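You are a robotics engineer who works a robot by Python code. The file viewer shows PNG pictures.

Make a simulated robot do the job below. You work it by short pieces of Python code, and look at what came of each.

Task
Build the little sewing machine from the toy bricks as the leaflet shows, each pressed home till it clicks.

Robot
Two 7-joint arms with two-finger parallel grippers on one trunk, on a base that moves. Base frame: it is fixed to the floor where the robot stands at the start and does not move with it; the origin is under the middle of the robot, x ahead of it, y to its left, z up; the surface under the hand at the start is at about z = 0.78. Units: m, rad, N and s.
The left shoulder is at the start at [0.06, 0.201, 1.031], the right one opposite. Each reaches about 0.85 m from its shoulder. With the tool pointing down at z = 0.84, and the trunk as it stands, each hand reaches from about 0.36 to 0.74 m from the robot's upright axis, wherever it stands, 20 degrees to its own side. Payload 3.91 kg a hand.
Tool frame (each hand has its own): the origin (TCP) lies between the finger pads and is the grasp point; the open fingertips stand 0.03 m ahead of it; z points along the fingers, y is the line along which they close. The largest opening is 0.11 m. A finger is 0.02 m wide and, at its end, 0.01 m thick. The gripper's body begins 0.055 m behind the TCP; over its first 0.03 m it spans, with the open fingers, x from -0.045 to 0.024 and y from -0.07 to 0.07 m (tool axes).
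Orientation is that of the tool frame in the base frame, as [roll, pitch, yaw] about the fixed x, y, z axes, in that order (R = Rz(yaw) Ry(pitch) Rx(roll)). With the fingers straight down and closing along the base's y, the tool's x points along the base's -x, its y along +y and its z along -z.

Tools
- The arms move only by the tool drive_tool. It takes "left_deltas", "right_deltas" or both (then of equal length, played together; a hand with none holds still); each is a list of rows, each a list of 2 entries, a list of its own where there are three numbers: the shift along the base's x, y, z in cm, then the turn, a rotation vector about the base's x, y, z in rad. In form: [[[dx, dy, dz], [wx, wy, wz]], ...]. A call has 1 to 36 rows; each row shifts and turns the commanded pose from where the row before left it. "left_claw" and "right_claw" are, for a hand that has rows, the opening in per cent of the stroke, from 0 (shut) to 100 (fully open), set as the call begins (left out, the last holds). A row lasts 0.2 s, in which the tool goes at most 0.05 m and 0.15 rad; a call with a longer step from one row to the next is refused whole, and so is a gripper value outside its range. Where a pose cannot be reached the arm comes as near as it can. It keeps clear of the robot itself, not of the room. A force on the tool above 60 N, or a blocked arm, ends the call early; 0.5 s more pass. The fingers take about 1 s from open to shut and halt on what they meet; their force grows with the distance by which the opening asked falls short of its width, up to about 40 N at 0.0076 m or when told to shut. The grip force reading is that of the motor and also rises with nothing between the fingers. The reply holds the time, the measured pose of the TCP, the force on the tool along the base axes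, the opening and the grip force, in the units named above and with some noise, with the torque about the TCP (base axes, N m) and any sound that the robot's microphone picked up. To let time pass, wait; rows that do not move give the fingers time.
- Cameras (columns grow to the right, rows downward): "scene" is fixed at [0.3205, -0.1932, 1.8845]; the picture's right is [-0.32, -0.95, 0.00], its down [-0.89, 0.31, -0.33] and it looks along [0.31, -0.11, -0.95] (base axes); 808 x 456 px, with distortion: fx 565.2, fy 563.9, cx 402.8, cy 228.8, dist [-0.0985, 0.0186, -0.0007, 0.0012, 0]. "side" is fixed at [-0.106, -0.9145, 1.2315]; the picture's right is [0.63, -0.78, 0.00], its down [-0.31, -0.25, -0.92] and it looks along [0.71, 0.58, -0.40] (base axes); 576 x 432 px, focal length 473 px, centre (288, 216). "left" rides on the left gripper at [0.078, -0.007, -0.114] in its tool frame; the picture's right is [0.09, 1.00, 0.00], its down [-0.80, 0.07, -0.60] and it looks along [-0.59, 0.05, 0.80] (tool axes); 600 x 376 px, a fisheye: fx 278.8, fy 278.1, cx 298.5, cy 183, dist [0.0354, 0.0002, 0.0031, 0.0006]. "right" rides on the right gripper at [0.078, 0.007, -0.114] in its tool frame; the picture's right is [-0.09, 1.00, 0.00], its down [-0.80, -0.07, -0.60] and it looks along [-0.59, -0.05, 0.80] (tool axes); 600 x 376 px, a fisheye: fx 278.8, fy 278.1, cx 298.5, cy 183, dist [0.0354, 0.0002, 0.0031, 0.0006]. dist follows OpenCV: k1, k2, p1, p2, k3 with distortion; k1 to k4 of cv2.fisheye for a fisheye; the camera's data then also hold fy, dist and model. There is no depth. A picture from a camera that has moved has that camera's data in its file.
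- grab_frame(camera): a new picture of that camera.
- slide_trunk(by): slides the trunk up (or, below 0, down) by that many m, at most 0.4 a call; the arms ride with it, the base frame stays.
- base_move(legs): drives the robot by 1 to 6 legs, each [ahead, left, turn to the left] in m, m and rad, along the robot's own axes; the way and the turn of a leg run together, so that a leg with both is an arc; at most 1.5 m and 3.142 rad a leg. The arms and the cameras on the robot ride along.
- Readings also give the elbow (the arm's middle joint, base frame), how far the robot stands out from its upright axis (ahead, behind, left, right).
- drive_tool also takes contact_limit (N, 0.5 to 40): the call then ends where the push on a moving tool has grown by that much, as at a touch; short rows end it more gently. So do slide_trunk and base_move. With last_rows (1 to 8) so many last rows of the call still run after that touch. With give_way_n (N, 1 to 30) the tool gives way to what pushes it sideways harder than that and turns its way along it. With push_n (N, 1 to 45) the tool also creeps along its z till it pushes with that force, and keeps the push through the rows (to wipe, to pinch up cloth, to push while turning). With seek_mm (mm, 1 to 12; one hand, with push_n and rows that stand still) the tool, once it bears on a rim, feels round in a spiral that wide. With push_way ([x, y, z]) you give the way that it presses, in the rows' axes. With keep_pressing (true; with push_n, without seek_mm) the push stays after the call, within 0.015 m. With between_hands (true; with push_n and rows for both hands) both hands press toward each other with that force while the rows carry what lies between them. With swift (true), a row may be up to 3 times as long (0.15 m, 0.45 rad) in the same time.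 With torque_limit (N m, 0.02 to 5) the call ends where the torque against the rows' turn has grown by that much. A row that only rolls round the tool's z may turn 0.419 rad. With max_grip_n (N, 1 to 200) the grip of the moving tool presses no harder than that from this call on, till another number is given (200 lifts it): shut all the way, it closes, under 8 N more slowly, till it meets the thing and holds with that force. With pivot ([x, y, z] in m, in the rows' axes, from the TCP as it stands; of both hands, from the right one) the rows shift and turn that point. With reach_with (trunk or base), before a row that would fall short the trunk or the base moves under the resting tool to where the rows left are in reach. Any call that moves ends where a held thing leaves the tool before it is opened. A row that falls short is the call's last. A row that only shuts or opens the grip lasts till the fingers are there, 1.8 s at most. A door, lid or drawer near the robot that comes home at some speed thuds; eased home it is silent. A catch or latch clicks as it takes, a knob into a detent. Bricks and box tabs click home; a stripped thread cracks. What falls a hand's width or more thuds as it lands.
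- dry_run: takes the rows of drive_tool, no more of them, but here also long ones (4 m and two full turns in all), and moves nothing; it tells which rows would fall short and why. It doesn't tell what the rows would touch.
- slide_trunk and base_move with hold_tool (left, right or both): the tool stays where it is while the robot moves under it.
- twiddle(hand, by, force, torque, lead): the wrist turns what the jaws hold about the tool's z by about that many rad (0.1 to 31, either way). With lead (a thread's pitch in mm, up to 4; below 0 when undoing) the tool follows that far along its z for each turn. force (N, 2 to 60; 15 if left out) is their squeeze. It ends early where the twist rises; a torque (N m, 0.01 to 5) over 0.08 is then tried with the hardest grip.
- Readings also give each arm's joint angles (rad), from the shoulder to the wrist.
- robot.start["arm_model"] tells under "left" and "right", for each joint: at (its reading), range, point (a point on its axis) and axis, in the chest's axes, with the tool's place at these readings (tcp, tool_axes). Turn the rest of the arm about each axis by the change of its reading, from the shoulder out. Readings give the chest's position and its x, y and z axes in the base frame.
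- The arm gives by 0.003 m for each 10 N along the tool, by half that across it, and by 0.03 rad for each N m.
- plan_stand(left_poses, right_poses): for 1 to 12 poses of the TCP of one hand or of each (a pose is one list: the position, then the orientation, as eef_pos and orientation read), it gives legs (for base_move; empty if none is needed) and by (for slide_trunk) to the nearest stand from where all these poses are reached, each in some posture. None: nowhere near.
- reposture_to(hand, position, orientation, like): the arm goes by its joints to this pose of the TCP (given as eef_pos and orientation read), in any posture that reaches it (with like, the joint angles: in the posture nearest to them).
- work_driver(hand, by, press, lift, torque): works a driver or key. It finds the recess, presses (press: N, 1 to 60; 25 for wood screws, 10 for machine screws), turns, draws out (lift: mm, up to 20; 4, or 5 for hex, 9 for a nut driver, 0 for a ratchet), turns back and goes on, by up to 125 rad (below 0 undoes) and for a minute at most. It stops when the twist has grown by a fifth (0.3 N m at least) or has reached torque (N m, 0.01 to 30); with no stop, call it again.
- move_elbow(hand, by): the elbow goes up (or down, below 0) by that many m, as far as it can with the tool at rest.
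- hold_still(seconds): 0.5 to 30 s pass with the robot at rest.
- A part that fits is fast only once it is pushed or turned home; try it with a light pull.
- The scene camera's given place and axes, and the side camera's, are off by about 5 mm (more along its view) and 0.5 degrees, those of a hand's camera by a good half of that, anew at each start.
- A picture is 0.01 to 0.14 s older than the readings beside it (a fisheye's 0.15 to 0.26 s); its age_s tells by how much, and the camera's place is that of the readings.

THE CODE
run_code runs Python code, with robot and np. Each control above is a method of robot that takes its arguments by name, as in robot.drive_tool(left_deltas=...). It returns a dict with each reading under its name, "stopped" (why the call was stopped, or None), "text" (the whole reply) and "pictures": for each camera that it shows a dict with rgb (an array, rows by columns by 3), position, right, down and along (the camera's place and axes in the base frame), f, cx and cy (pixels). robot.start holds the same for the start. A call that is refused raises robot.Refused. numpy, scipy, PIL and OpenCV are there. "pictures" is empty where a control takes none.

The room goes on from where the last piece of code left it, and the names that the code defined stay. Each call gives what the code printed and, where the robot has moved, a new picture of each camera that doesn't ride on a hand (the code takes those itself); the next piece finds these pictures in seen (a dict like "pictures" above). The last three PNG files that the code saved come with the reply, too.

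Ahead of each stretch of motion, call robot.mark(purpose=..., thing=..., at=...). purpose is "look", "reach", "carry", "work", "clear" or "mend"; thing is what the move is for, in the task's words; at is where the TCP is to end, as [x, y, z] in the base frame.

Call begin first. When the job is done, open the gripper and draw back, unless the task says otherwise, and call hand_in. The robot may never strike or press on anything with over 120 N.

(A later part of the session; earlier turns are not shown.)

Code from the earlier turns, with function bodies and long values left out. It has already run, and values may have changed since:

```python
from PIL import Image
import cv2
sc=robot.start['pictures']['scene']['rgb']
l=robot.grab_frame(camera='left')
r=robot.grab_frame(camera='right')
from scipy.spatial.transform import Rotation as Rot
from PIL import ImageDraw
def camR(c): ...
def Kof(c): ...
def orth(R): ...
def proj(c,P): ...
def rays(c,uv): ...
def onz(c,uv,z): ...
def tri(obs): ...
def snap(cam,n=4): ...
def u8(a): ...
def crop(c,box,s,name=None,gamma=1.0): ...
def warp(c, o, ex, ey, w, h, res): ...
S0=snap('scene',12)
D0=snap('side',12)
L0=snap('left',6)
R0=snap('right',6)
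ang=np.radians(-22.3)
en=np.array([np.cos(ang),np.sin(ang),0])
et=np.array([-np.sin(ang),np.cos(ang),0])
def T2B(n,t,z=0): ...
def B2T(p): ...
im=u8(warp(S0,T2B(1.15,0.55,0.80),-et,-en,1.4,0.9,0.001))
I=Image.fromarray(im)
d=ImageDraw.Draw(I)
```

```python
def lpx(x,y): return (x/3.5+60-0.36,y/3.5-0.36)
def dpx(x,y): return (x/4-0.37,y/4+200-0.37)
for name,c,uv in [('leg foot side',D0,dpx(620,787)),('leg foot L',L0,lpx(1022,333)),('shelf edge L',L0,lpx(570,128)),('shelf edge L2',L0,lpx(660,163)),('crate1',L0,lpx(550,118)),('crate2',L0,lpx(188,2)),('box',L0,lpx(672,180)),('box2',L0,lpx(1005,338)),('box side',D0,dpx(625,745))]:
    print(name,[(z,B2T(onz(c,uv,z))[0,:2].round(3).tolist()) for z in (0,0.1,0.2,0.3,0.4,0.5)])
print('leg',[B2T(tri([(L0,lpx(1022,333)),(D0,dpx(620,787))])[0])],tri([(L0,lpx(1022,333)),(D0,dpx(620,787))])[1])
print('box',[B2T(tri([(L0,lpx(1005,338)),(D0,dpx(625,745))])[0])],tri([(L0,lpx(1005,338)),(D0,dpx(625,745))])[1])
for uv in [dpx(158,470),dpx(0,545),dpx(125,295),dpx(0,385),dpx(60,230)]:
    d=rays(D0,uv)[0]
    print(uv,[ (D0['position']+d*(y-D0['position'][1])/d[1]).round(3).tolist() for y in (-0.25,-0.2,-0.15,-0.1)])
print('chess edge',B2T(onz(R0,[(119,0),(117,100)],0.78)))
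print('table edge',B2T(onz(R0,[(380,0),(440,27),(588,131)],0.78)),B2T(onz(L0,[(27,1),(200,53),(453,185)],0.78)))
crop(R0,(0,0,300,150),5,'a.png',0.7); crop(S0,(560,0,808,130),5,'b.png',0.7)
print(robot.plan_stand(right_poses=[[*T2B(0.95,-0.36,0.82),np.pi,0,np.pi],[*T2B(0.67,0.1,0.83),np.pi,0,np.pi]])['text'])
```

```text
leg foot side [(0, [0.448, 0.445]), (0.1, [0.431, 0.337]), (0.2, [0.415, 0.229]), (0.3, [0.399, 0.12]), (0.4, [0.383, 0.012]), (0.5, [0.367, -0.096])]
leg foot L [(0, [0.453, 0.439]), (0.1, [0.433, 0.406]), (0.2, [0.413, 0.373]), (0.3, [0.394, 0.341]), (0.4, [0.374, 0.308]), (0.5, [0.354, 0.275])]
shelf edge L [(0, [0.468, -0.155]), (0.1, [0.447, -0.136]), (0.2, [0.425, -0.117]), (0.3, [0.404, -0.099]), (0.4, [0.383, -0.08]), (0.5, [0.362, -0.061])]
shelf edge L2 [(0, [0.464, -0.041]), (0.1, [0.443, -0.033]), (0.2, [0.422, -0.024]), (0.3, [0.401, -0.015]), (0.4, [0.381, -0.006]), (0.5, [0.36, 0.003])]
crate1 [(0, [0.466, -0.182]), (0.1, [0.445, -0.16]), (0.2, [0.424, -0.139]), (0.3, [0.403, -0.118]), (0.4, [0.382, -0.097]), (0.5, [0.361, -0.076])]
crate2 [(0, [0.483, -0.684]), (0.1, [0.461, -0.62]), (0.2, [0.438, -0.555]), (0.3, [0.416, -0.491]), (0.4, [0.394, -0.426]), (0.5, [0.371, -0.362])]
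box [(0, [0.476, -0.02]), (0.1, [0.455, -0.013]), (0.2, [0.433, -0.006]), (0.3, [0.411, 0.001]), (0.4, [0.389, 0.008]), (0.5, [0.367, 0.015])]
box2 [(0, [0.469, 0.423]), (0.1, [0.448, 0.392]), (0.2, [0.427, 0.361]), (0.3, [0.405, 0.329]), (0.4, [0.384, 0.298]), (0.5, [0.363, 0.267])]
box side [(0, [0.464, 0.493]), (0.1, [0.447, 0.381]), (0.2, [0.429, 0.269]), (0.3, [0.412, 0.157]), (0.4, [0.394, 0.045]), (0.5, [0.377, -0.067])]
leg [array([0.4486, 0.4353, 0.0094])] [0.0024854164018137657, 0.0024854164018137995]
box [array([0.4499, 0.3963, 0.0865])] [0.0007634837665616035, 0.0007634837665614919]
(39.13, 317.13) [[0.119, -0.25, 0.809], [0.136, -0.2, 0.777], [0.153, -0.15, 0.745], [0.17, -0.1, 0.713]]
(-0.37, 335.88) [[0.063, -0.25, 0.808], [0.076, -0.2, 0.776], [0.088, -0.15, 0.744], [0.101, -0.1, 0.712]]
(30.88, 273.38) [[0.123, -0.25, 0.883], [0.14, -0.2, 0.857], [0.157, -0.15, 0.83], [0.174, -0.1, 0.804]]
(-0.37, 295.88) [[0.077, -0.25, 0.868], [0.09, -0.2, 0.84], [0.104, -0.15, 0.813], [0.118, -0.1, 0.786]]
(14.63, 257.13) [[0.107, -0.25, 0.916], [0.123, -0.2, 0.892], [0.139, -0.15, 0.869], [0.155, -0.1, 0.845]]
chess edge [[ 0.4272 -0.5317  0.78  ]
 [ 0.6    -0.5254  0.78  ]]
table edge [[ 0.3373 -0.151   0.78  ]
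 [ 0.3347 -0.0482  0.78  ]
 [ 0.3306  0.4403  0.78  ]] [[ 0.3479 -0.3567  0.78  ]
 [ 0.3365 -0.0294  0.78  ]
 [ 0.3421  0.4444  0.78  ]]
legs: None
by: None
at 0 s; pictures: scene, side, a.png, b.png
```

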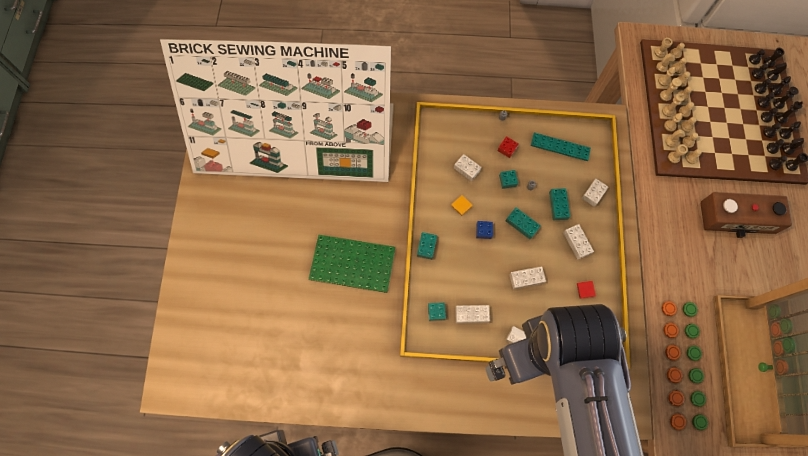

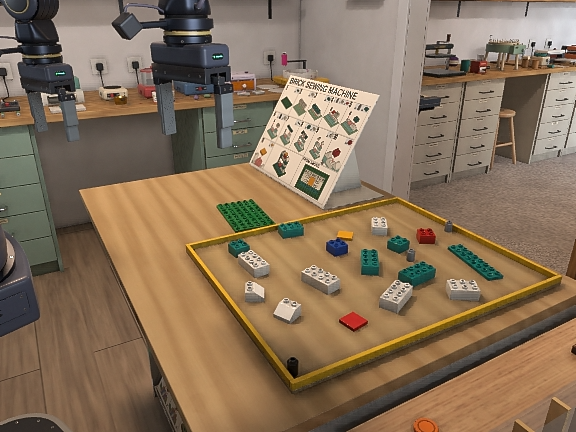

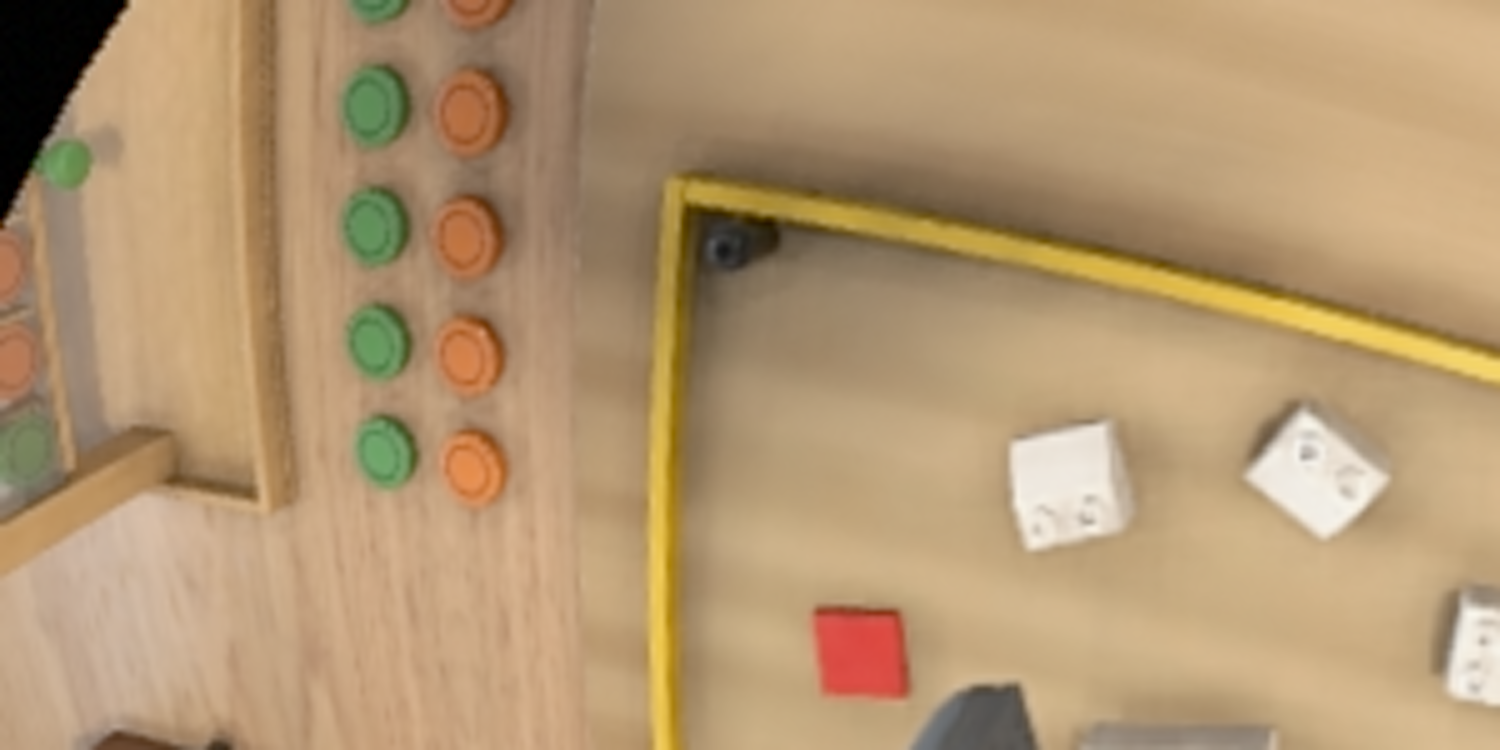

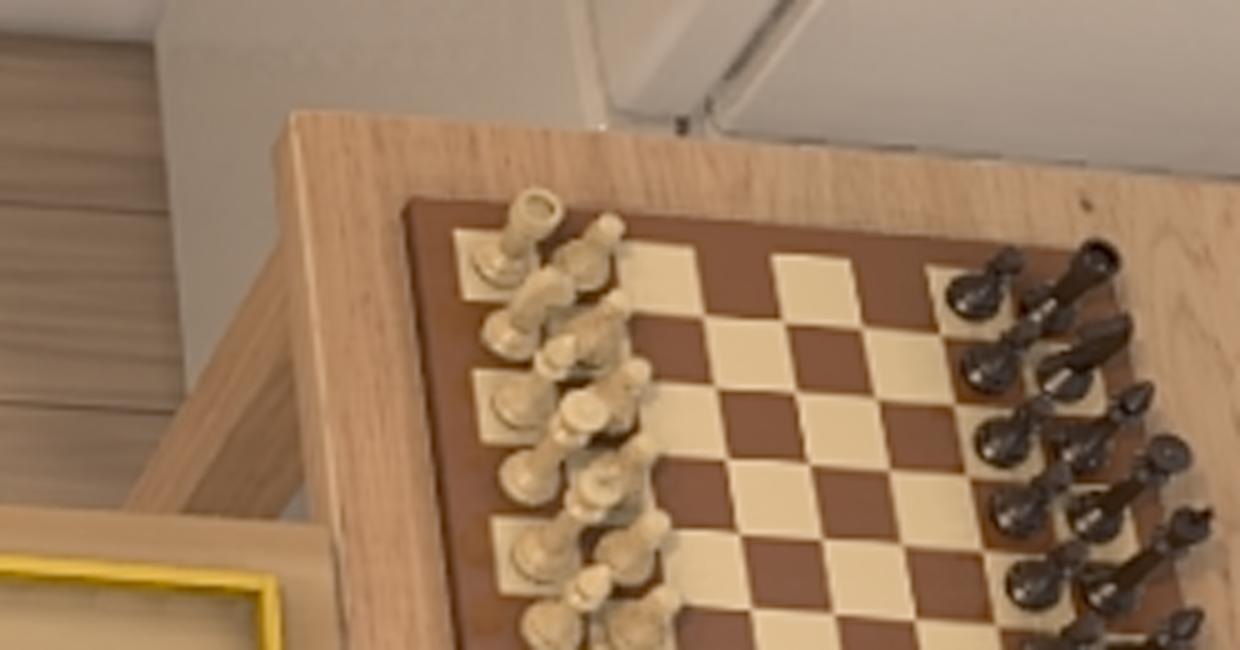

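```python
import time
from scipy.optimize import least_squares
AM=robot.start['arm_model']
def fk(hand,q):
    m=AM[hand]; R=np.eye(3); p=np.zeros(3); pts=[]
    for i in range(7):
        a=np.array(m['axis'][i]); a=a/np.linalg.norm(a); o=np.array(m['point'][i])
        pts.append(R@o+p)
        Ri=Rot.from_rotvec(a*(q[i]-m['at'][i])).as_matrix()
        p=R@(o-Ri@o)+p; R=R@Ri
    return R@np.array(m['tcp'])+p, R@np.array(m['tool_axes']).T, np.array(pts)
def ik(hand,p,R,q0,w=0.002):
    rg=np.array(AM[hand]['range'])
    def f(q):
        pp,RR,pts=fk(hand,q)
        return np.r_[pp-p,0.2*Rot.from_matrix(RR@R.T).as_rotvec(),w*(q[2]),w*5*(pts[3][2]-0.35)]
    s=least_squares(f,np.clip(q0,rg[:,0]+.02,rg[:,1]-.02),bounds=(rg[:,0]+.01,rg[:,1]-.01)); return s.x,np.linalg.norm(s.fun[:6])
def Rdown(psi):
    # tool down; psi = base-frame heading of tool x (the camera's side)
    x=np.array([np.cos(psi),np.sin(psi),0]); z=np.array([0,0,-1.]); return np.c_[x,np.cross(z,x),z]
def rpy2R(o): return Rot.from_euler('xyz',o).as_matrix()
def R2rpy(R): return Rot.from_matrix(R).as_euler('xyz')
pieces={'w4a':(0.578,-0.180),'w4b':(0.658,-0.288),'w4c':(0.740,-0.394),'t4b':(0.82,-0.357),'w3a':(0.893,-0.163),'w3b':(0.851,-0.436),'red':(0.946,-0.249),'plate8':(0.954,-0.364),'black':(0.505,-0.465),'slope1':(0.54,-0.265),'t2a':(0.579,-0.111),'bL':(0.67,0.11),'bR':(0.67,0.01),'grey':(1.02,-0.24)}
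n0,t0,dz=0.15,-0.21,0.07
qR=np.array(AM['right']['at'])
for k,(n,t) in pieces.items():
    p=np.array([t-t0,-(n-n0),0.82-1.031-dz]); 
    q0=qR.copy(); q0[0]+=0.8
    q,e=ik('right',p,Rdown(np.pi/2),q0); print(k,p.round(2),q.round(2),round(e,4),fk('right',q)[2][3].round(2))
```

```text
w4a [ 0.03 -0.43 -0.28] [ 1.7   0.45  0.01  2.38 -0.68 -0.05  0.56] 0.0 [ 0.04 -0.44  0.24]
w4b [-0.08 -0.51 -0.28] [ 2.02  0.53  0.05  2.02  0.4   0.29 -0.78] 0.0 [-0.02 -0.44  0.22]
w4c [-0.18 -0.59 -0.28] [ 2.18  0.7   0.08  1.55  0.23  0.6  -0.72] 0.0 [-0.07 -0.46  0.18]
t4b [-0.15 -0.67 -0.28] [ 2.02  0.78  0.06  1.3   0.14  0.75 -0.5 ] 0.0 [-0.05 -0.48  0.15]
w3a [ 0.05 -0.74 -0.28] [ 1.59  0.82  0.    1.14  0.01  0.84 -0.03] 0.0 [ 0.05 -0.51  0.13]
w3b [-0.23 -0.7  -0.28] [ 2.13  0.95  0.08  0.93  0.13  0.96 -0.58] 0.0 [-0.09 -0.49  0.1 ]
red [-0.04 -0.8  -0.28] [ 1.74  1.01  0.02  0.72  0.04  1.07 -0.18] 0.0001 [ 0.01 -0.53  0.07]
plate8 [-0.15 -0.8  -0.28] [ 1.92  1.23  0.03  0.27  0.09  1.31 -0.35] 0.0002 [-0.05 -0.52  0.  ]
black [-0.26 -0.36 -0.28] [ 2.24  0.77 -0.51  1.98  1.25  0.68 -2.11] 0.0 [-0.09 -0.46  0.17]
slope1 [-0.06 -0.39 -0.28] [ 2.13  0.5   0.06  2.41  2.06  0.16 -2.55] 0.0 [-0.03 -0.43  0.23]
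t2a [ 0.1  -0.43 -0.28] [ 1.39  0.46 -0.02  2.38  0.97 -0.06 -0.81] 0.0 [ 0.09 -0.44  0.24]
bL [ 0.32 -0.52 -0.28] [ 0.83  0.66 -0.09  1.74 -0.34  0.49  0.96] 0.0 [ 0.2  -0.44  0.2 ]
bR [ 0.22 -0.52 -0.28] [ 1.07  0.55 -0.06  1.95 -0.37  0.35  0.79] 0.0 [ 0.14 -0.45  0.22]
grey [-0.03 -0.87 -0.28] [ 1.71  1.32 -0.    0.04  0.05  1.36 -0.13] 0.0209 [ 0.02 -0.53 -0.03]
at 0 s; pictures: none, as the robot has not moved
```

```python
def rows_between(poses,p0,R0_):
    rows=[];p=np.array(p0);R=R0_
    for pp,RR in poses:
        rows.append([((np.array(pp)-p)*100).tolist(),Rot.from_matrix(RR@R.T).as_rotvec().tolist()]); p=np.array(pp);R=RR
    return rows
st=robot.start
def P(n,t,z): return np.array([t-t0,-(n-n0),z-dz])
for (n0,t0,dz) in [(0.15,-0.21,0.07)]:
  for k in ['w4a','slope1','black','plate8','w3b','red']:
    n,t=pieces[k]
    for psi in (np.pi/2,np.pi,-np.pi/2+2*np.pi-0.1):
        poses=[(P(0.67,0.06,0.92),Rdown(psi)),(P(n,t,0.92),Rdown(psi)),(P(n,t,0.82),Rdown(psi)),(P(n,t,0.92),Rdown(psi)),(P(0.67,0.06,0.92),Rdown(psi)),(P(0.67,0.06,0.82),Rdown(psi))]
        r=robot.dry_run(right_deltas=rows_between(poses,st['right_eef_pos'],rpy2R(st['right_orientation'])))
        print(k,round(psi,2),r['text'][:300].replace('\n',' | '))
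print(r.keys())
```

```text
w4a 1.57 every row is in reach
w4a 3.14 every row is in reach
w4a 4.61 every row is in reach
slope1 1.57 every row is in reach
slope1 3.14 right hand would fall short: row 3 (row 3: joint 1, 7 at its end (1 is at the shoulder); short by 0.037 m and 0.0 rad; another posture of the arm reaches the last pose; with reach_with the robot looks for a place from which the rows are in reach)
slope1 4.61 every row is in reach
black 1.57 every row is in reach
black 3.14 every row is in reach
black 4.61 right hand would fall short: row 2, 3, 4, 5 (row 2: the arm would meet the robot's body; short by 0.114 m and 0.0 rad; another posture of the arm reaches the last pose; with reach_with the robot looks for a place from which the rows are in reach)
plate8 1.57 every row is in reach
plate8 3.14 every row is in reach
plate8 4.61 right hand would fall short: row 2, 3, 4 (row 2: joint 1, 7 at its end (1 is at the shoulder); short by 0.031 m and 0.0 rad; another posture of the arm reaches the last pose; with reach_with the robot looks for a place from which the rows are in reach)
w3b 1.57 every row is in reach
w3b 3.14 every row is in reach
w3b 4.61 right hand would fall short: row 2, 3, 4 (row 2: joint 7 at its end (1 is at the shoulder); short by 0.011 m and 0.017 rad; another posture of the arm reaches the last pose; with reach_with the robot looks for a place from which the rows are in reach)
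red 1.57 every row is in reach
red 3.14 every row is in reach
red 4.61 every row is in reach
dict_keys(['stopped', 'text', 'every row is in reach', 'pictures'])
at 0 s; pictures: scene, side
```

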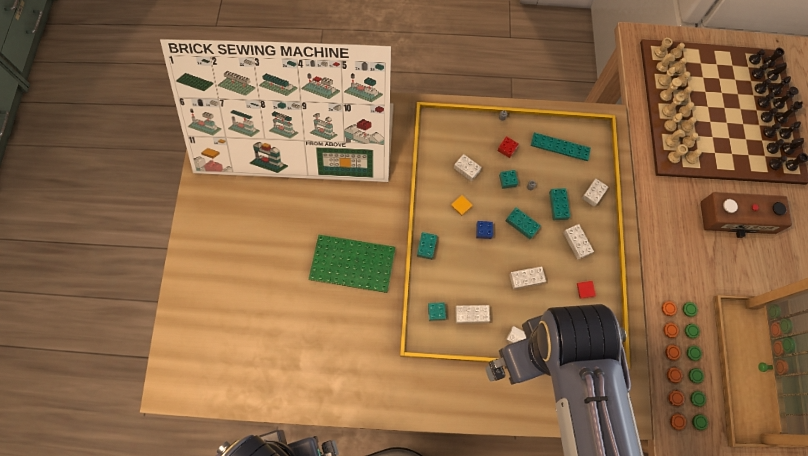

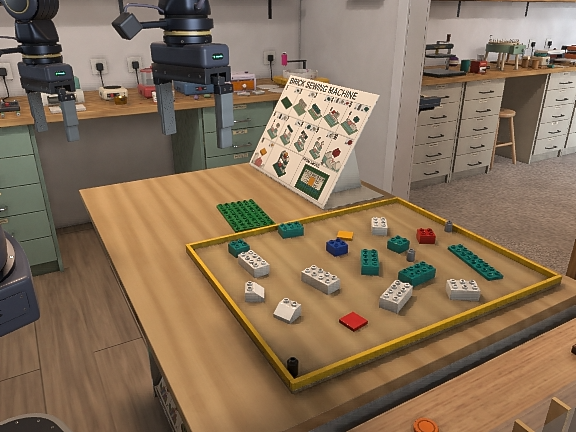

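```python
def show(r,keys=('stopped','time_s','right_eef_pos','right_orientation','right_contact_force','right_ft_torque','right_grip_width','right_grip_force','right_joint angles')):
    print(' | '.join('%s %s'%(k.replace('right_',''),r.get(k)) for k in keys))
    known=('time_s','left_','right_','trunk travel','robot x','stands out','chest ')
    for ln in r['text'].split('\n'):
        if ln.strip() and not ln.startswith(known): print('   >>',ln)
hT=ang+np.pi/2
goal=T2B(0.155,-0.21)
tcp_end=goal+Rot.from_euler('z',hT).apply([0.334,-0.39,1.157])
robot.mark(purpose='reach',thing='toy bricks in the tray',at=tcp_end.tolist())
r=robot.slide_trunk(by=0.07); show(r)
th=hT; dxy=T2B(0.085,-0.125)[:2]
V=np.array([[np.sin(th)/th,-(1-np.cos(th))/th],[(1-np.cos(th))/th,np.sin(th)/th]])
al=np.linalg.solve(V,dxy); print(al,dxy)
r=robot.base_move(legs=[[float(al[0]),float(al[1]),float(th)]]); print(r['text'])
```

```text
stopped None | time_s 1.4 | eef_pos [0.335, -0.3913, 1.1571] | orientation [3.14, -0.004, 3.141] | contact_force [0.2, -0.3, -0.5] | ft_torque [0.0, -0.04, 0.01] | grip_width 0.1098 | grip_force 0.0 | joint angles [0.29, -0.068, -0.019, 1.726, -0.34, 1.386, -0.262]
[-0.0599 -0.1487] [ 0.0312 -0.1479]
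time_s: 4.7
left_eef_pos: [0.1698, 0.128, 1.11]
left_orientation: [3.139, -0.003, -1.971]
left_contact_force: [0.1, 0.0, -0.2]
left_ft_torque: [-0.02, 0.02, -0.02]
left_grip_width: 0.1099
left_grip_force: 0.1
left_joint angles: [-0.717, 0.384, 0.164, 1.838, -0.3, 1.216, 1.026]
left_elbow: [-0.1232, 0.0861, 1.4237]
right_eef_pos: [0.5202, 0.008, 1.1559]
right_orientation: [3.139, -0.003, -1.97]
right_contact_force: [0.3, 0.2, 0.9]
right_ft_torque: [0.02, -0.04, 0.02]
right_grip_width: 0.1098
right_grip_force: 0.0
right_joint angles: [0.288, -0.068, -0.017, 1.724, -0.34, 1.388, -0.26]
right_elbow: [0.3304, -0.2355, 1.419]
trunk travel left (down, up): [-0.545, 0.045]
robot x, y, heading: [0.0305, -0.1525, 1.175]
stands out: [0.382, 0.287, 0.301, 0.461]
chest position: [0.0324, -0.1482, 1.1004]
chest axes: [[0.3896, 0.921, -0.0011], [-0.921, 0.3896, 0.0009], [0.0013, 0.0007, 1.0]]
at 5 s; pictures: scene, side
```

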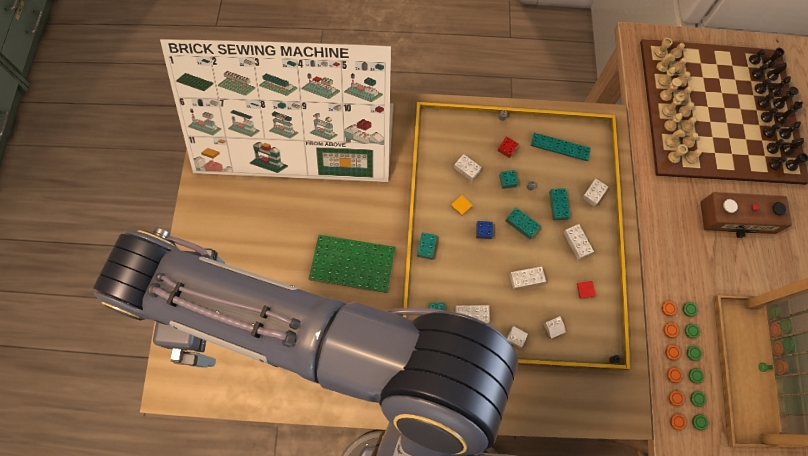

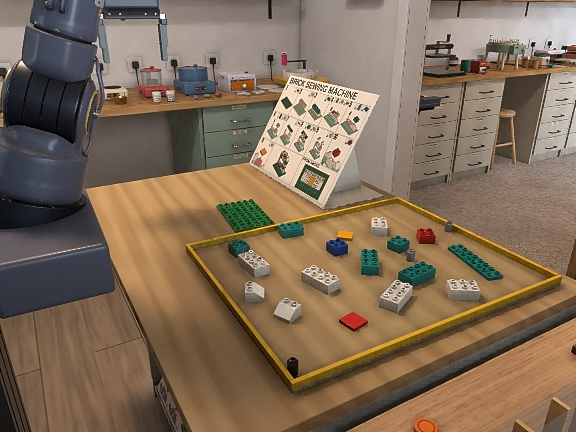

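```python
S1=snap('scene',8); D1=snap('side',4); R1=snap('right',4); L1=snap('left',4)
print(B2T([0.0324,-0.1482,0]))
for uv in [(114,290),(105,240),(0,316),(88,200),(28,431),(0,335)]:
    d=rays(D1,uv)[0]; o=B2T(D1['position']); dd=B2T(d)
    print(uv,[(o+dd*(t-o[1])/dd[1]).round(3).tolist() for t in (-0.3,-0.25,-0.2,-0.15,-0.1,0)])
crop(D1,(0,150,250,432),3.5,'a.png',0.6); crop(R1,(0,0,600,376),2,'b.png'); crop(L1,(0,0,600,376),2,'c.png',0.7)
```

```text
[ 0.0862 -0.1248  0.    ]
(114, 290) [[0.305, -0.3, 0.889], [0.309, -0.25, 0.86], [0.314, -0.2, 0.831], [0.319, -0.15, 0.802], [0.324, -0.1, 0.773], [0.333, 0.0, 0.714]]
(105, 240) [[0.304, -0.3, 0.964], [0.309, -0.25, 0.941], [0.314, -0.2, 0.918], [0.318, -0.15, 0.896], [0.323, -0.1, 0.873], [0.332, 0.0, 0.827]]
(0, 316) [[0.172, -0.3, 0.893], [0.166, -0.25, 0.864], [0.159, -0.2, 0.835], [0.153, -0.15, 0.806], [0.146, -0.1, 0.777], [0.133, 0.0, 0.72]]
(88, 200) [[0.293, -0.3, 1.021], [0.296, -0.25, 1.003], [0.3, -0.2, 0.985], [0.304, -0.15, 0.967], [0.308, -0.1, 0.949], [0.315, 0.0, 0.913]]
(28, 431) [[0.166, -0.3, 0.707], [0.159, -0.25, 0.662], [0.152, -0.2, 0.618], [0.145, -0.15, 0.573], [0.138, -0.1, 0.528], [0.124, 0.0, 0.439]]
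(0, 335) [[0.167, -0.3, 0.867], [0.16, -0.25, 0.836], [0.153, -0.2, 0.805], [0.146, -0.15, 0.773], [0.139, -0.1, 0.742], [0.125, 0.0, 0.68]]
at 5 s; pictures: a.png, b.png, c.png
```

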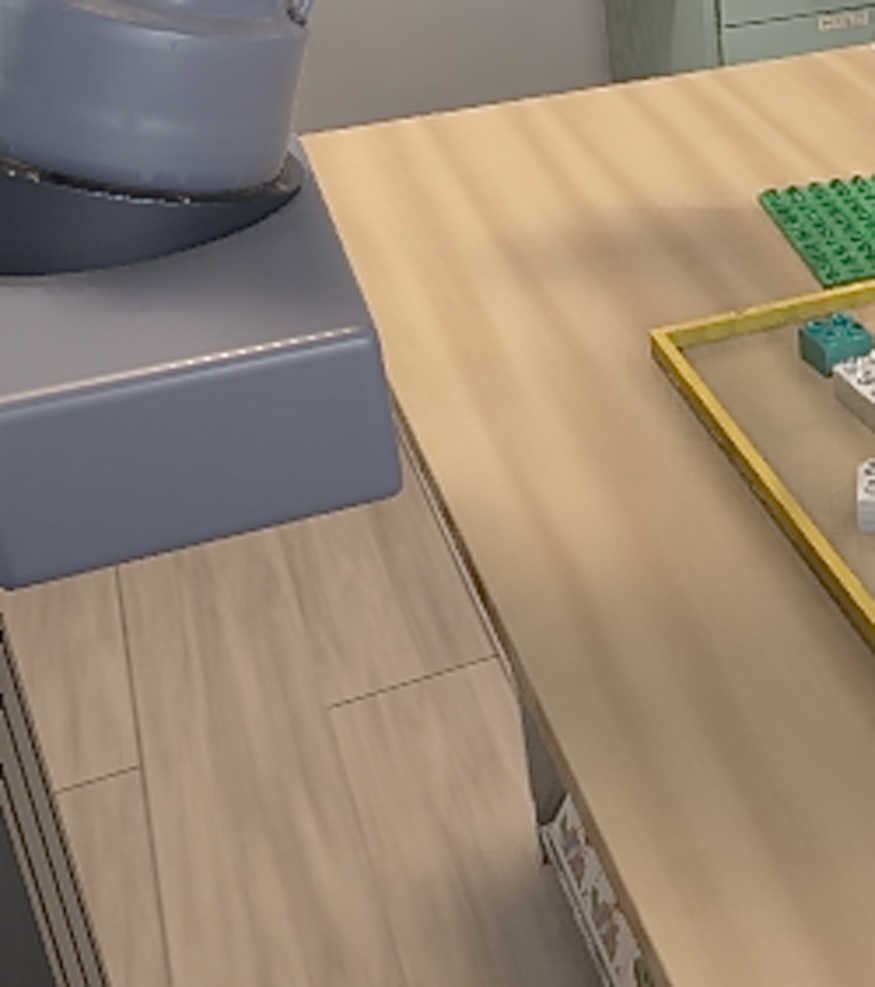

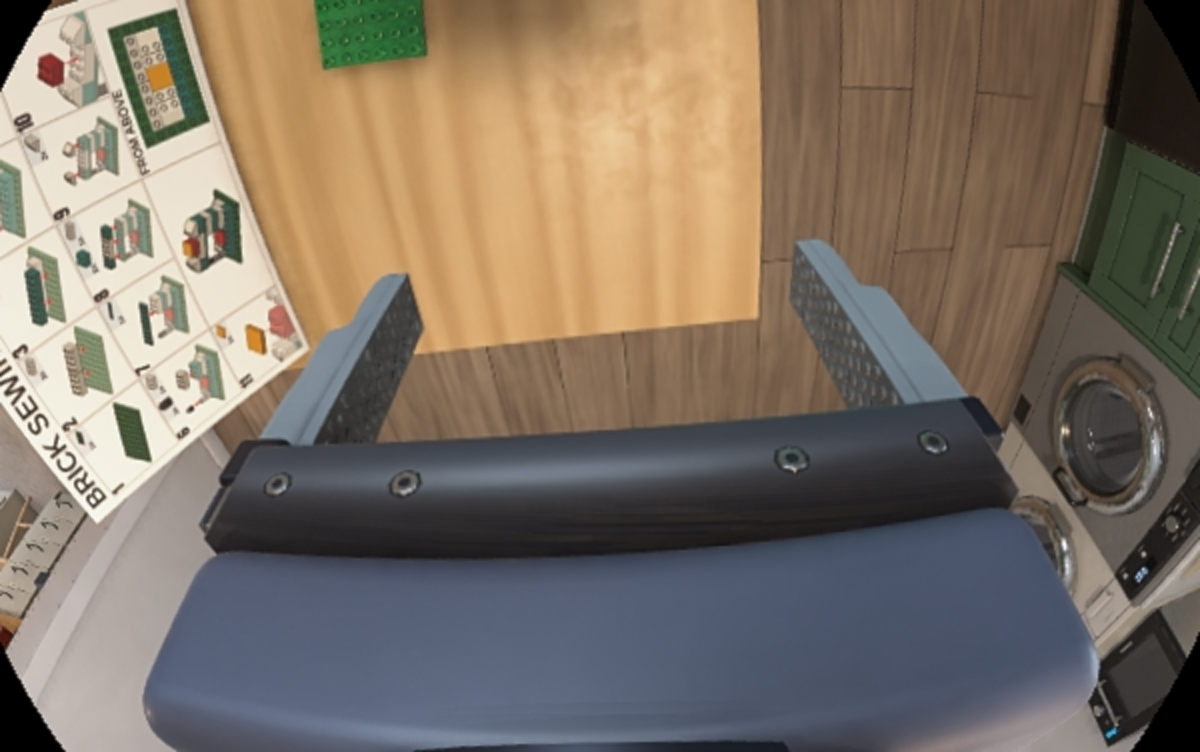

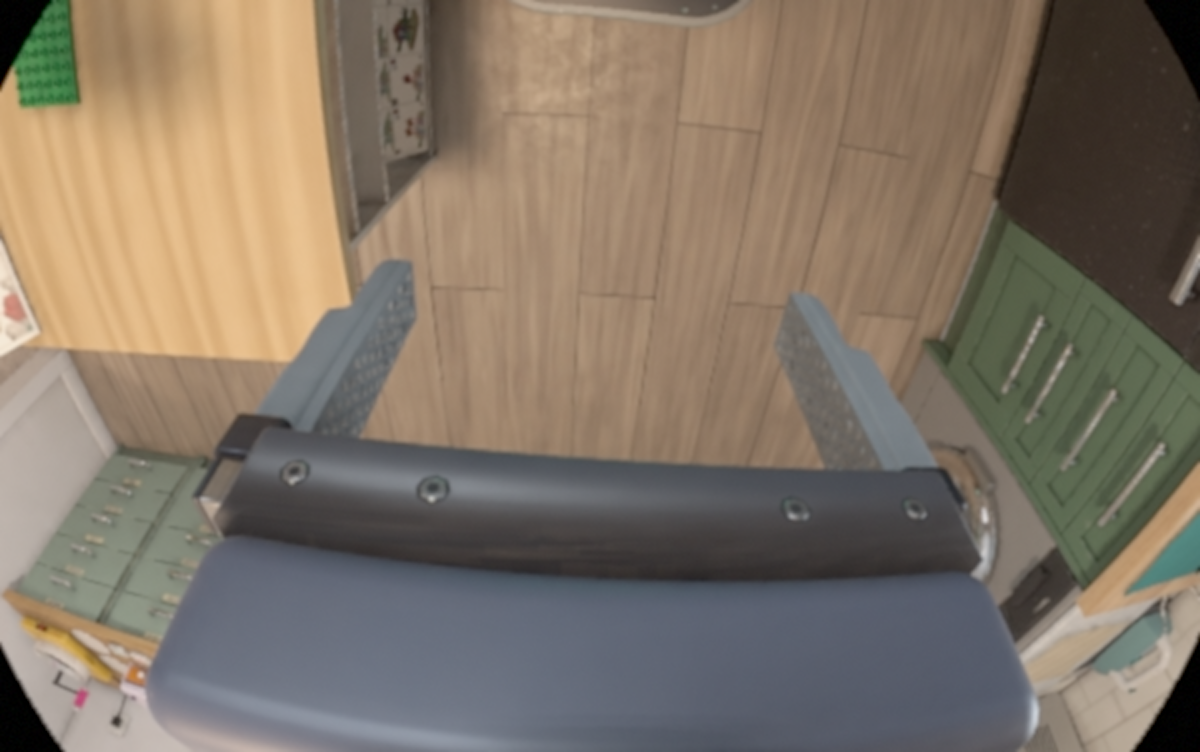

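```python
h=1.171; d=Rot.from_euler('z',-h).apply(goal-np.array([0.0324,-0.1482,0])); print(d)
r=robot.base_move(legs=[[float(d[0]),float(d[1]),0.0]]); print(r['text'])
print(B2T(r['chest position']))
```

```text
[-0.0844 -0.0697  0.    ]
time_s: 6.2
left_eef_pos: [0.2008, 0.0228, 1.111]
left_orientation: [3.139, -0.003, -1.971]
left_contact_force: [-0.9, 0.1, 0.3]
left_ft_torque: [-0.01, -0.01, 0.01]
left_grip_width: 0.1099
left_grip_force: 0.2
left_joint angles: [-0.717, 0.384, 0.164, 1.838, -0.3, 1.216, 1.026]
left_elbow: [-0.085, -0.0209, 1.4216]
right_eef_pos: [0.5519, -0.0963, 1.1566]
right_orientation: [3.139, -0.001, -1.97]
right_contact_force: [0.4, -0.1, 0.0]
right_ft_torque: [0.04, 0.01, 0.0]
right_grip_width: 0.1098
right_grip_force: 0.2
right_joint angles: [0.288, -0.068, -0.017, 1.724, -0.339, 1.388, -0.26]
right_elbow: [0.3607, -0.341, 1.4205]
trunk travel left (down, up): [-0.545, 0.045]
robot x, y, heading: [0.0661, -0.2525, 1.173]
stands out: [0.381, 0.287, 0.3, 0.461]
chest position: [0.0631, -0.252, 1.1004]
chest axes: [[0.3899, 0.9209, -0.0009], [-0.9209, 0.3899, 0.0011], [0.0014, 0.0003, 1.0]]
[ 0.154  -0.2092  1.1004]
at 6 s; pictures: scene, side
```

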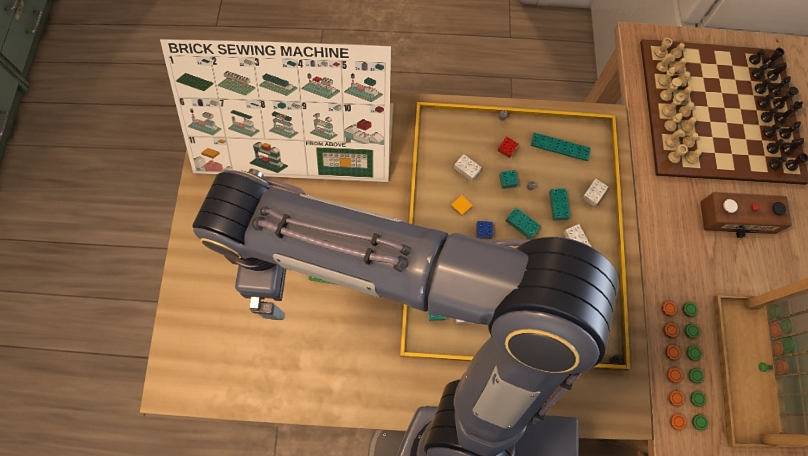

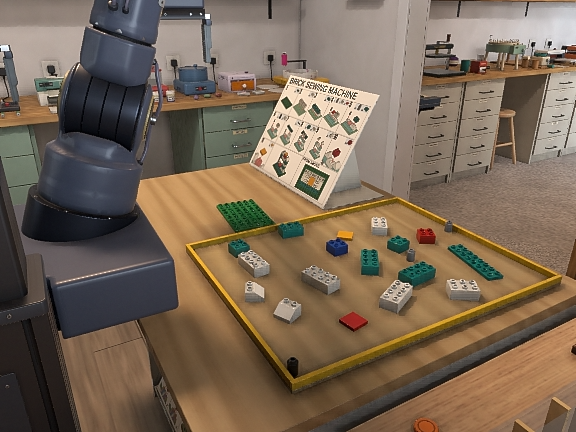

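```python
def snap(cam,n=4):
    ims=[];ps=[];Rs=[]
    for i in range(n):
        c=robot.grab_frame(camera=cam)['pictures'][cam]; ims.append(c['rgb'].astype(np.float32)); ps.append(c['position']); Rs.append(camR(c))
    c=dict(c); c['rgb']=np.mean(ims,0); c['position']=np.mean(ps,0); c['pstd']=np.std(ps,0)
    c['right'],c['down'],c['along']=orth(np.mean(Rs,0))
    return c
R2=snap('right',6); print(R2['pstd'],R2['position'])
last=r
pT=np.array(r['right_eef_pos']);RT=rpy2R(r['right_orientation'])
print('cam in tool',RT.T@(R2['position']-pT), camR(R2)@RT)
cam_t=np.array([0.078,0.007,-0.114]); cam_R=orth(np.array([[-0.0882,0.9961,0],[-0.802,-0.071,-0.593],[-0.5906,-0.0525,0.8053]]))
def vcam(p,R):
    c=dict(R2); c['position']=p+R@cam_t; c['right'],c['down'],c['along']=cam_R@R.T; return c
gm=np.zeros((376,600),np.uint8)
cv2.fillPoly(gm,[(np.array([(205,540),(235,445),(275,438),(330,335),(385,275),(410,275),(423,330),(385,440),(840,410),(790,300),(797,242),(825,242),(860,285),(885,287),(960,400),(1000,430),(1015,510),(1095,660),(1080,752),(160,752),(145,690)])/2).astype(np.int32)],1)
LB=np.array([0.9342,0.075,0.7962]);LR=np.array([0.7807,-0.3144,0.7937]);LT=np.array([1.0716,0.0189,1.0532])
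ln_=np.cross(LR-LB,LT-LB); ln_/=np.linalg.norm(ln_); print(B2T(LB),B2T(LR),B2T(LT),B2T(ln_))
def simview(p,R):
    c=vcam(p,R); U,V=np.meshgrid(np.arange(600),np.arange(376)); d=rays(c,np.c_[U.ravel(),V.ravel()])
    s=((LB-c['position'])@ln_)/(d@ln_); Pp=c['position']+d*s[:,None]
    uv=proj(S0,Pp).astype(np.float32); uv[(s<0)|(s>0.6)]=-10
    im=cv2.remap(np.float32(S0['rgb']),uv[:,0].reshape(376,600),uv[:,1].reshape(376,600),cv2.INTER_LINEAR); im[gm>0]=60; im[np.hypot(U-298,V-183)>325]=0
    return u8(im)
psiR=ang-np.pi/2   # camera on the right (-t) side
ims=[]
for cn,ct,cz,roll,yaw in [(0.73,0.05,1.03,35,0),(0.73,0.08,1.03,30,-25),(0.73,0.12,1.03,40,-45),(0.73,0.18,1.03,48,-90)]:
    R=Rot.from_rotvec(-et*np.radians(roll)).as_matrix()@Rdown(psiR+np.radians(yaw)); p=T2B(cn,ct,cz)-R@cam_t
    tips=[p+R@np.array([x,y,z]) for x in(-.01,.01) for y in (-.065,.065) for z in (0.03,)]+[p+R@np.array([x,y,-0.055]) for x in(-.045,.024) for y in (-.07,.07)]
    print(B2T(p),min((q-LB)@ln_ for q in tips)); ims.append(simview(p,R))
Image.fromarray(np.vstack([np.hstack(ims[:2]),np.hstack(ims[2:])])).save('a.png'); crop(R2,(0,0,600,376),2,'b.png')
```

```text
[0. 0. 0.] [ 0.5147 -0.1648  1.2704]
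cam in tool [ 0.0777  0.0079 -0.1137] [[-0.0908  0.9959 -0.0006]
 [-0.8014 -0.0734 -0.5936]
 [-0.5912 -0.0534  0.8048]]
[0.8359 0.4239 0.7962] [0.8416 0.0054 0.7937] [0.9843 0.4241 1.0532] [-0.8659 -0.0149  0.5   ]
[0.8011 0.128  0.9406] 0.05191092257854054
[0.821  0.1477 0.9509] 0.0370496946288131
[0.8493 0.1702 0.9813] 0.03894326095133269
[0.8669 0.173  1.0117] 0.05221721343086614
at 6 s; pictures: a.png, b.png
```

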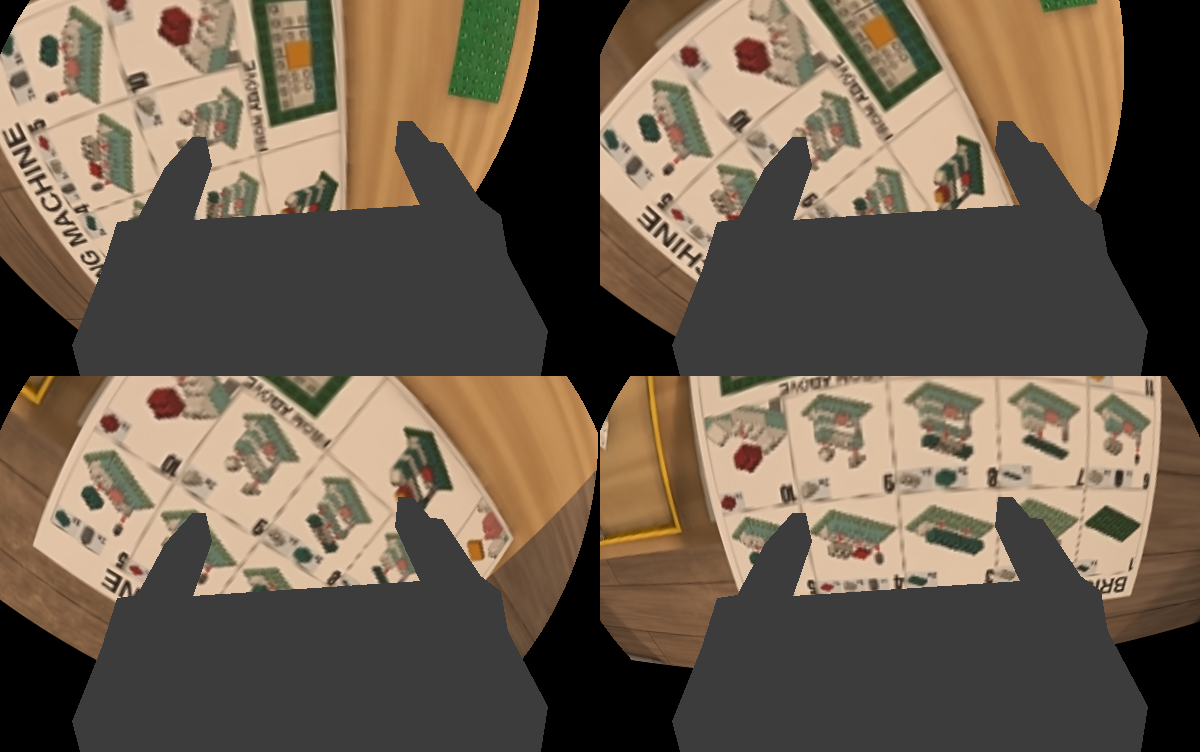

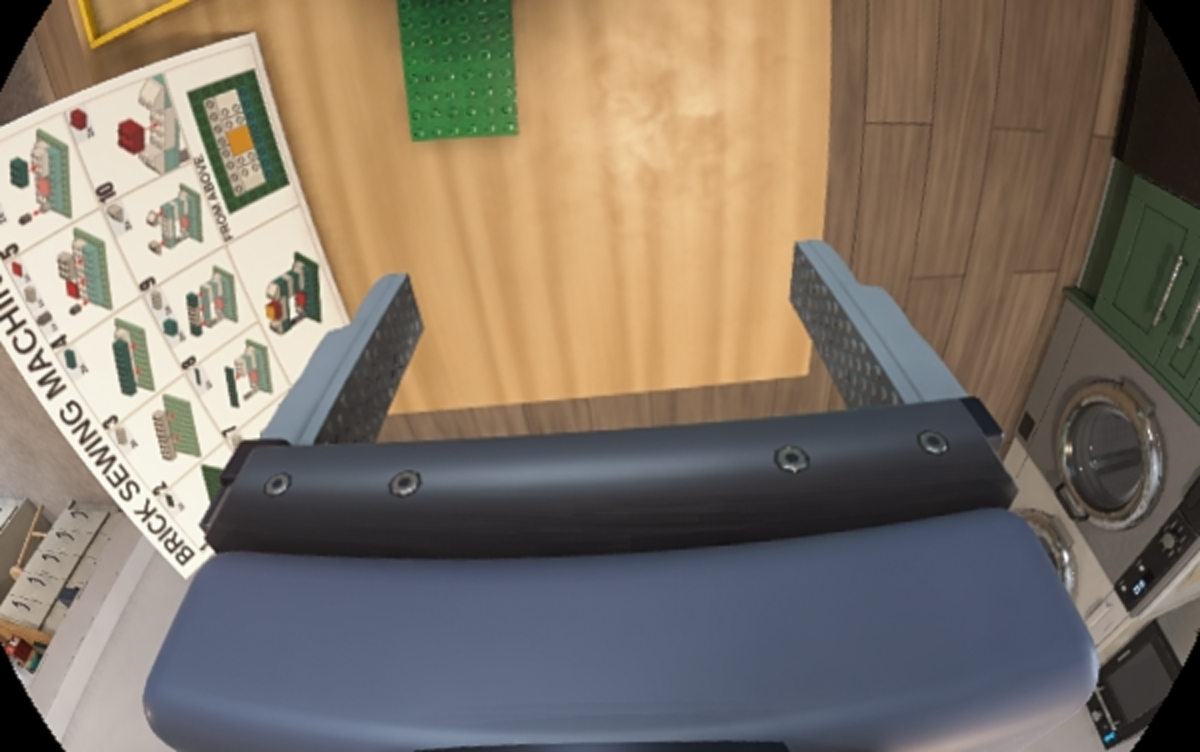

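```python
print(camR(R1),camR(R2),sep='\n'); print(R1['position'],R2['position'],R0['position'])
from scipy.spatial.transform import Slerp
from scipy.interpolate import CubicSpline
def cur():
    return np.array(last['right_eef_pos'],float),rpy2R(last['right_orientation'])
def mkrows(way,p0,R0_,v=0.04,w=0.12,blend=0.04,nmin=2,ease=True):
    # way: list of (p,R); rounded polyline, eased at both ends
    ps=[np.array(p0,float)]+[np.array(p,float) for p,_ in way]; Rs=[R0_]+[R for _,R in way]
    rv=[np.zeros(3)]
    N=60; Pp=[ps[0]]; Q=[Rot.from_matrix(Rs[0])]
    for i in range(len(way)):
        sl=Slerp([0,1],Rot.from_matrix([Rs[i],Rs[i+1]]))
        L=max(np.linalg.norm(ps[i+1]-ps[i]),Rot.from_matrix(Rs[i+1]@Rs[i].T).magnitude()*v/w); n=max(2,int(np.ceil(L/0.001)))
        for s in np.linspace(0,1,n+1)[1:]: Pp.append(ps[i]+(ps[i+1]-ps[i])*s); Q.append(sl(s))
    Pp=np.array(Pp); q=np.array([x.as_quat() for x in Q])
    for i in range(1,len(q)):
        if q[i]@q[i-1]<0: q[i]*=-1
    k=int(blend/0.001)
    if k>0 and len(way)>1:
        P2=Pp.copy();q2=q.copy()
        for i in range(len(Pp)):
            h=min(k,i,len(Pp)-1-i); P2[i]=Pp[i-h:i+h+1].mean(0); q2[i]=q[i-h:i+h+1].mean(0)
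        Pp=P2;q=q2
    Qr=Rot.from_quat(q)
    ds=np.maximum(np.linalg.norm(np.diff(Pp,axis=0),axis=1)/v,(Qr[1:]*Qr[:-1].inv()).magnitude()/w)+1e-9
    S=np.r_[0,np.cumsum(ds)]; tot=S[-1]
    n=max(nmin,int(np.ceil(tot))+(2 if ease and tot>1 else 0))
    wts=np.ones(n)
    if ease and n>=3: wts[0]=0.5; wts[-1]=0.35
    if ease and n>=5: wts[-2]=0.75
    ss=np.r_[0,np.cumsum(wts)]/wts.sum()*tot; ss[-1]=tot
    PP=np.c_[[np.interp(ss,S,Pp[:,j]) for j in range(3)]].T; QQ=Slerp(S,Qr)(np.clip(ss,0,tot))
    return [[((PP[i+1]-PP[i])*100).tolist(),(QQ[i+1]*QQ[i].inv()).as_rotvec().tolist()] for i in range(n)]
ZERO=[[0,0,0],[0,0,0]]
def go(way,claw=None,v=0.04,w=0.12,blend=0.04,hold=0,quiet=False,check=True,frm=None,**kw):
    global last
    p0,R0_=frm if frm is not None else cur()
    rows=mkrows(way,p0,R0_,v,w,blend)+[ZERO]*hold
    assert len(rows)<=36,len(rows)
    if check:
        d=robot.dry_run(right_deltas=rows)
        if 'every row is in reach' not in d['text']: raise RuntimeError(d['text'])
    if claw is not None: kw['right_claw']=claw
    last=robot.drive_tool(right_deltas=rows,**kw)
    if not quiet: show(last)
    return last
R=Rot.from_rotvec(-et*np.radians(33)).as_matrix()@Rdown(psiR); p=T2B(0.75,0.045,1.03)-R@cam_t
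tips=[p+R@np.array([x,y,0.03]) for x in(-.01,.01) for y in (-.04,.04)]+[p+R@np.array([x,y,-0.055]) for x in(-.045,.024) for y in (-.085,.085)]
print(min((q-LB)@ln_ for q in tips))
robot.mark(purpose='look',thing='leaflet',at=p.tolist())
go([(p,R)],claw=50)
print(p,R2rpy(R))
R3=snap('right',8); crop(R3,(0,0,600,376),2.5,'a.png')
```

```text
[[-0.8828  0.4697  0.0006]
 [ 0.3785  0.7105  0.5933]
 [ 0.2784  0.524  -0.805 ]]
[[-0.8823  0.4707  0.0031]
 [ 0.3808  0.7098  0.5926]
 [ 0.2767  0.524  -0.8055]]
[ 0.4842 -0.0601  1.2705] [ 0.5147 -0.1648  1.2704] [ 0.2566 -0.3829  1.2011]
0.045957845971561946
stopped None | time_s 9.5 | eef_pos [0.8027, -0.1967, 0.9391] | orientation [-2.568, 0.001, -1.961] | contact_force [0.4, 0.1, -0.1] | ft_torque [0.05, 0.01, 0.0] | grip_width 0.0551 | grip_force 0.0 | joint angles [0.55, 0.529, -0.428, 1.641, -0.949, 0.431, -0.086]
   >> right joints allow a turn about the tool's z of: [4.712, -3.142]
[ 0.8035 -0.1966  0.9382] [-2.5656  0.     -1.96  ]
at 9 s; pictures: scene, side, a.png
```

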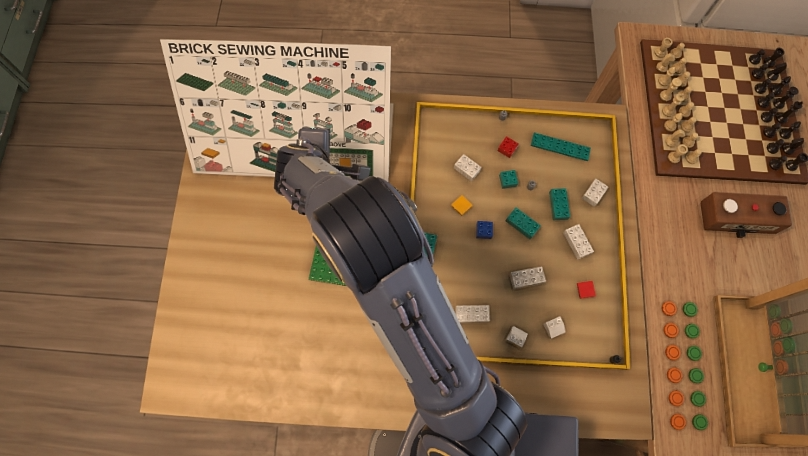

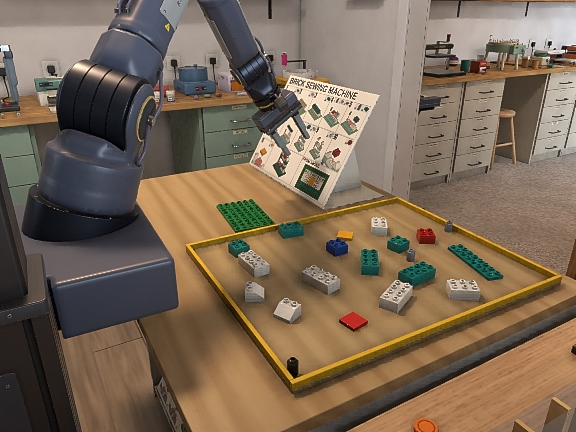

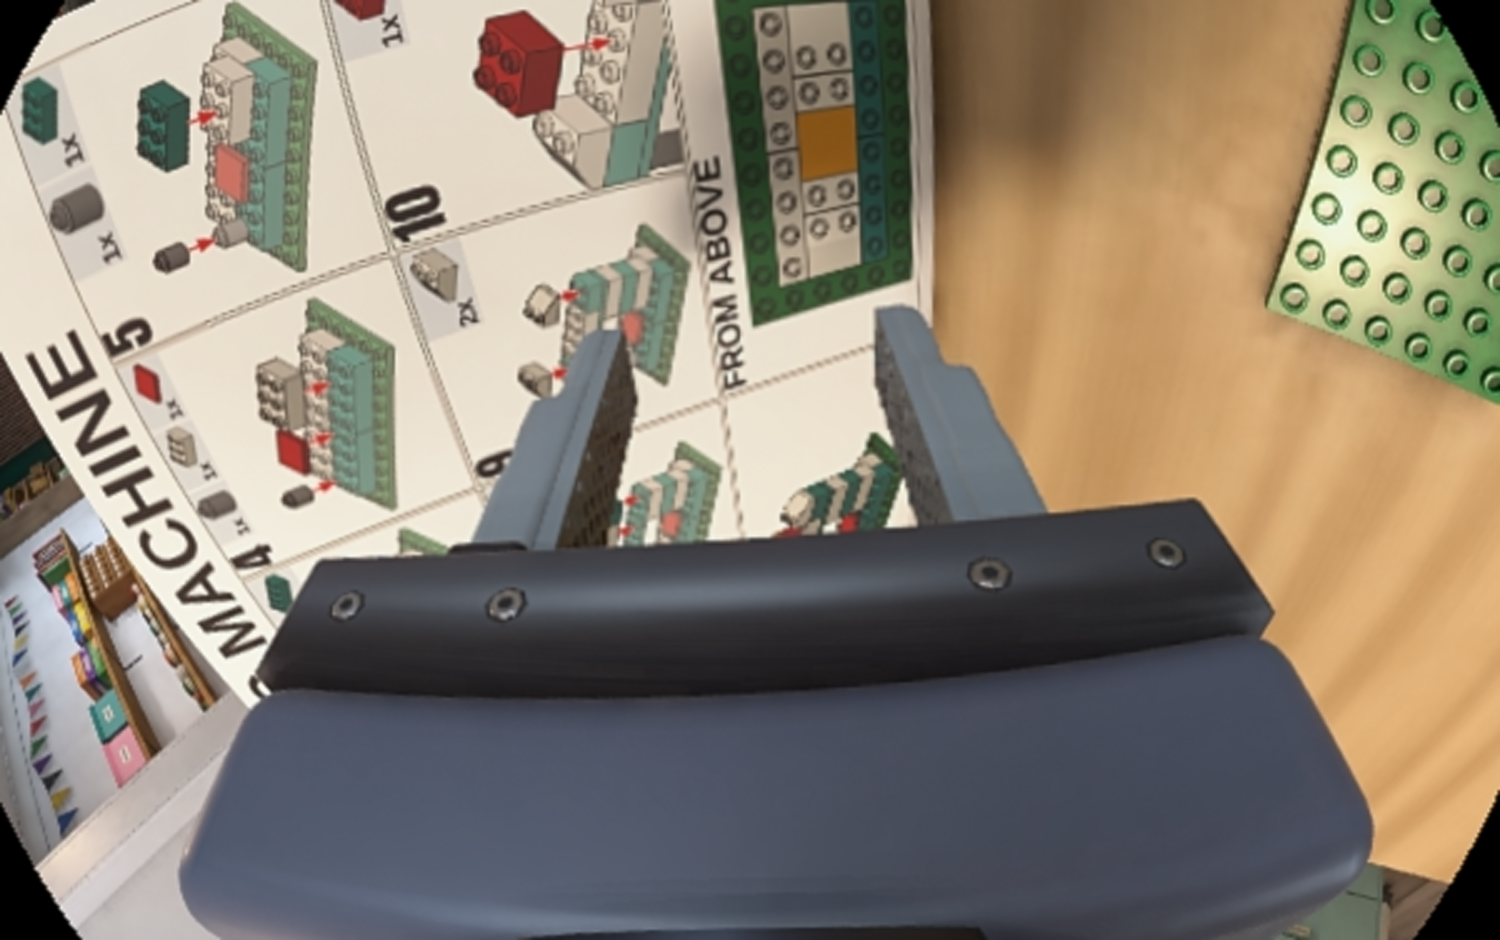

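```python
R3=snap('right',16)
lx=(LR-LB)/np.linalg.norm(LR-LB); ly=np.cross(lx,ln_); ly*=np.sign(-ly[2])
o=LT+lx*0.235+ly*0.03
Image.fromarray(u8(warp(R3,o,lx,ly,0.19,0.10,0.000115))).save('a.png')
o=LT+lx*0.235+ly*0.115
Image.fromarray(u8(warp(R3,o,lx,ly,0.19,0.185,0.00015))).save('b.png')
Image.fromarray(u8(warp(R2,LT,lx,ly,0.42,0.30,0.00027))).save('c.png')
```

```text
at 9 s; pictures: a.png, b.png, c.png
```

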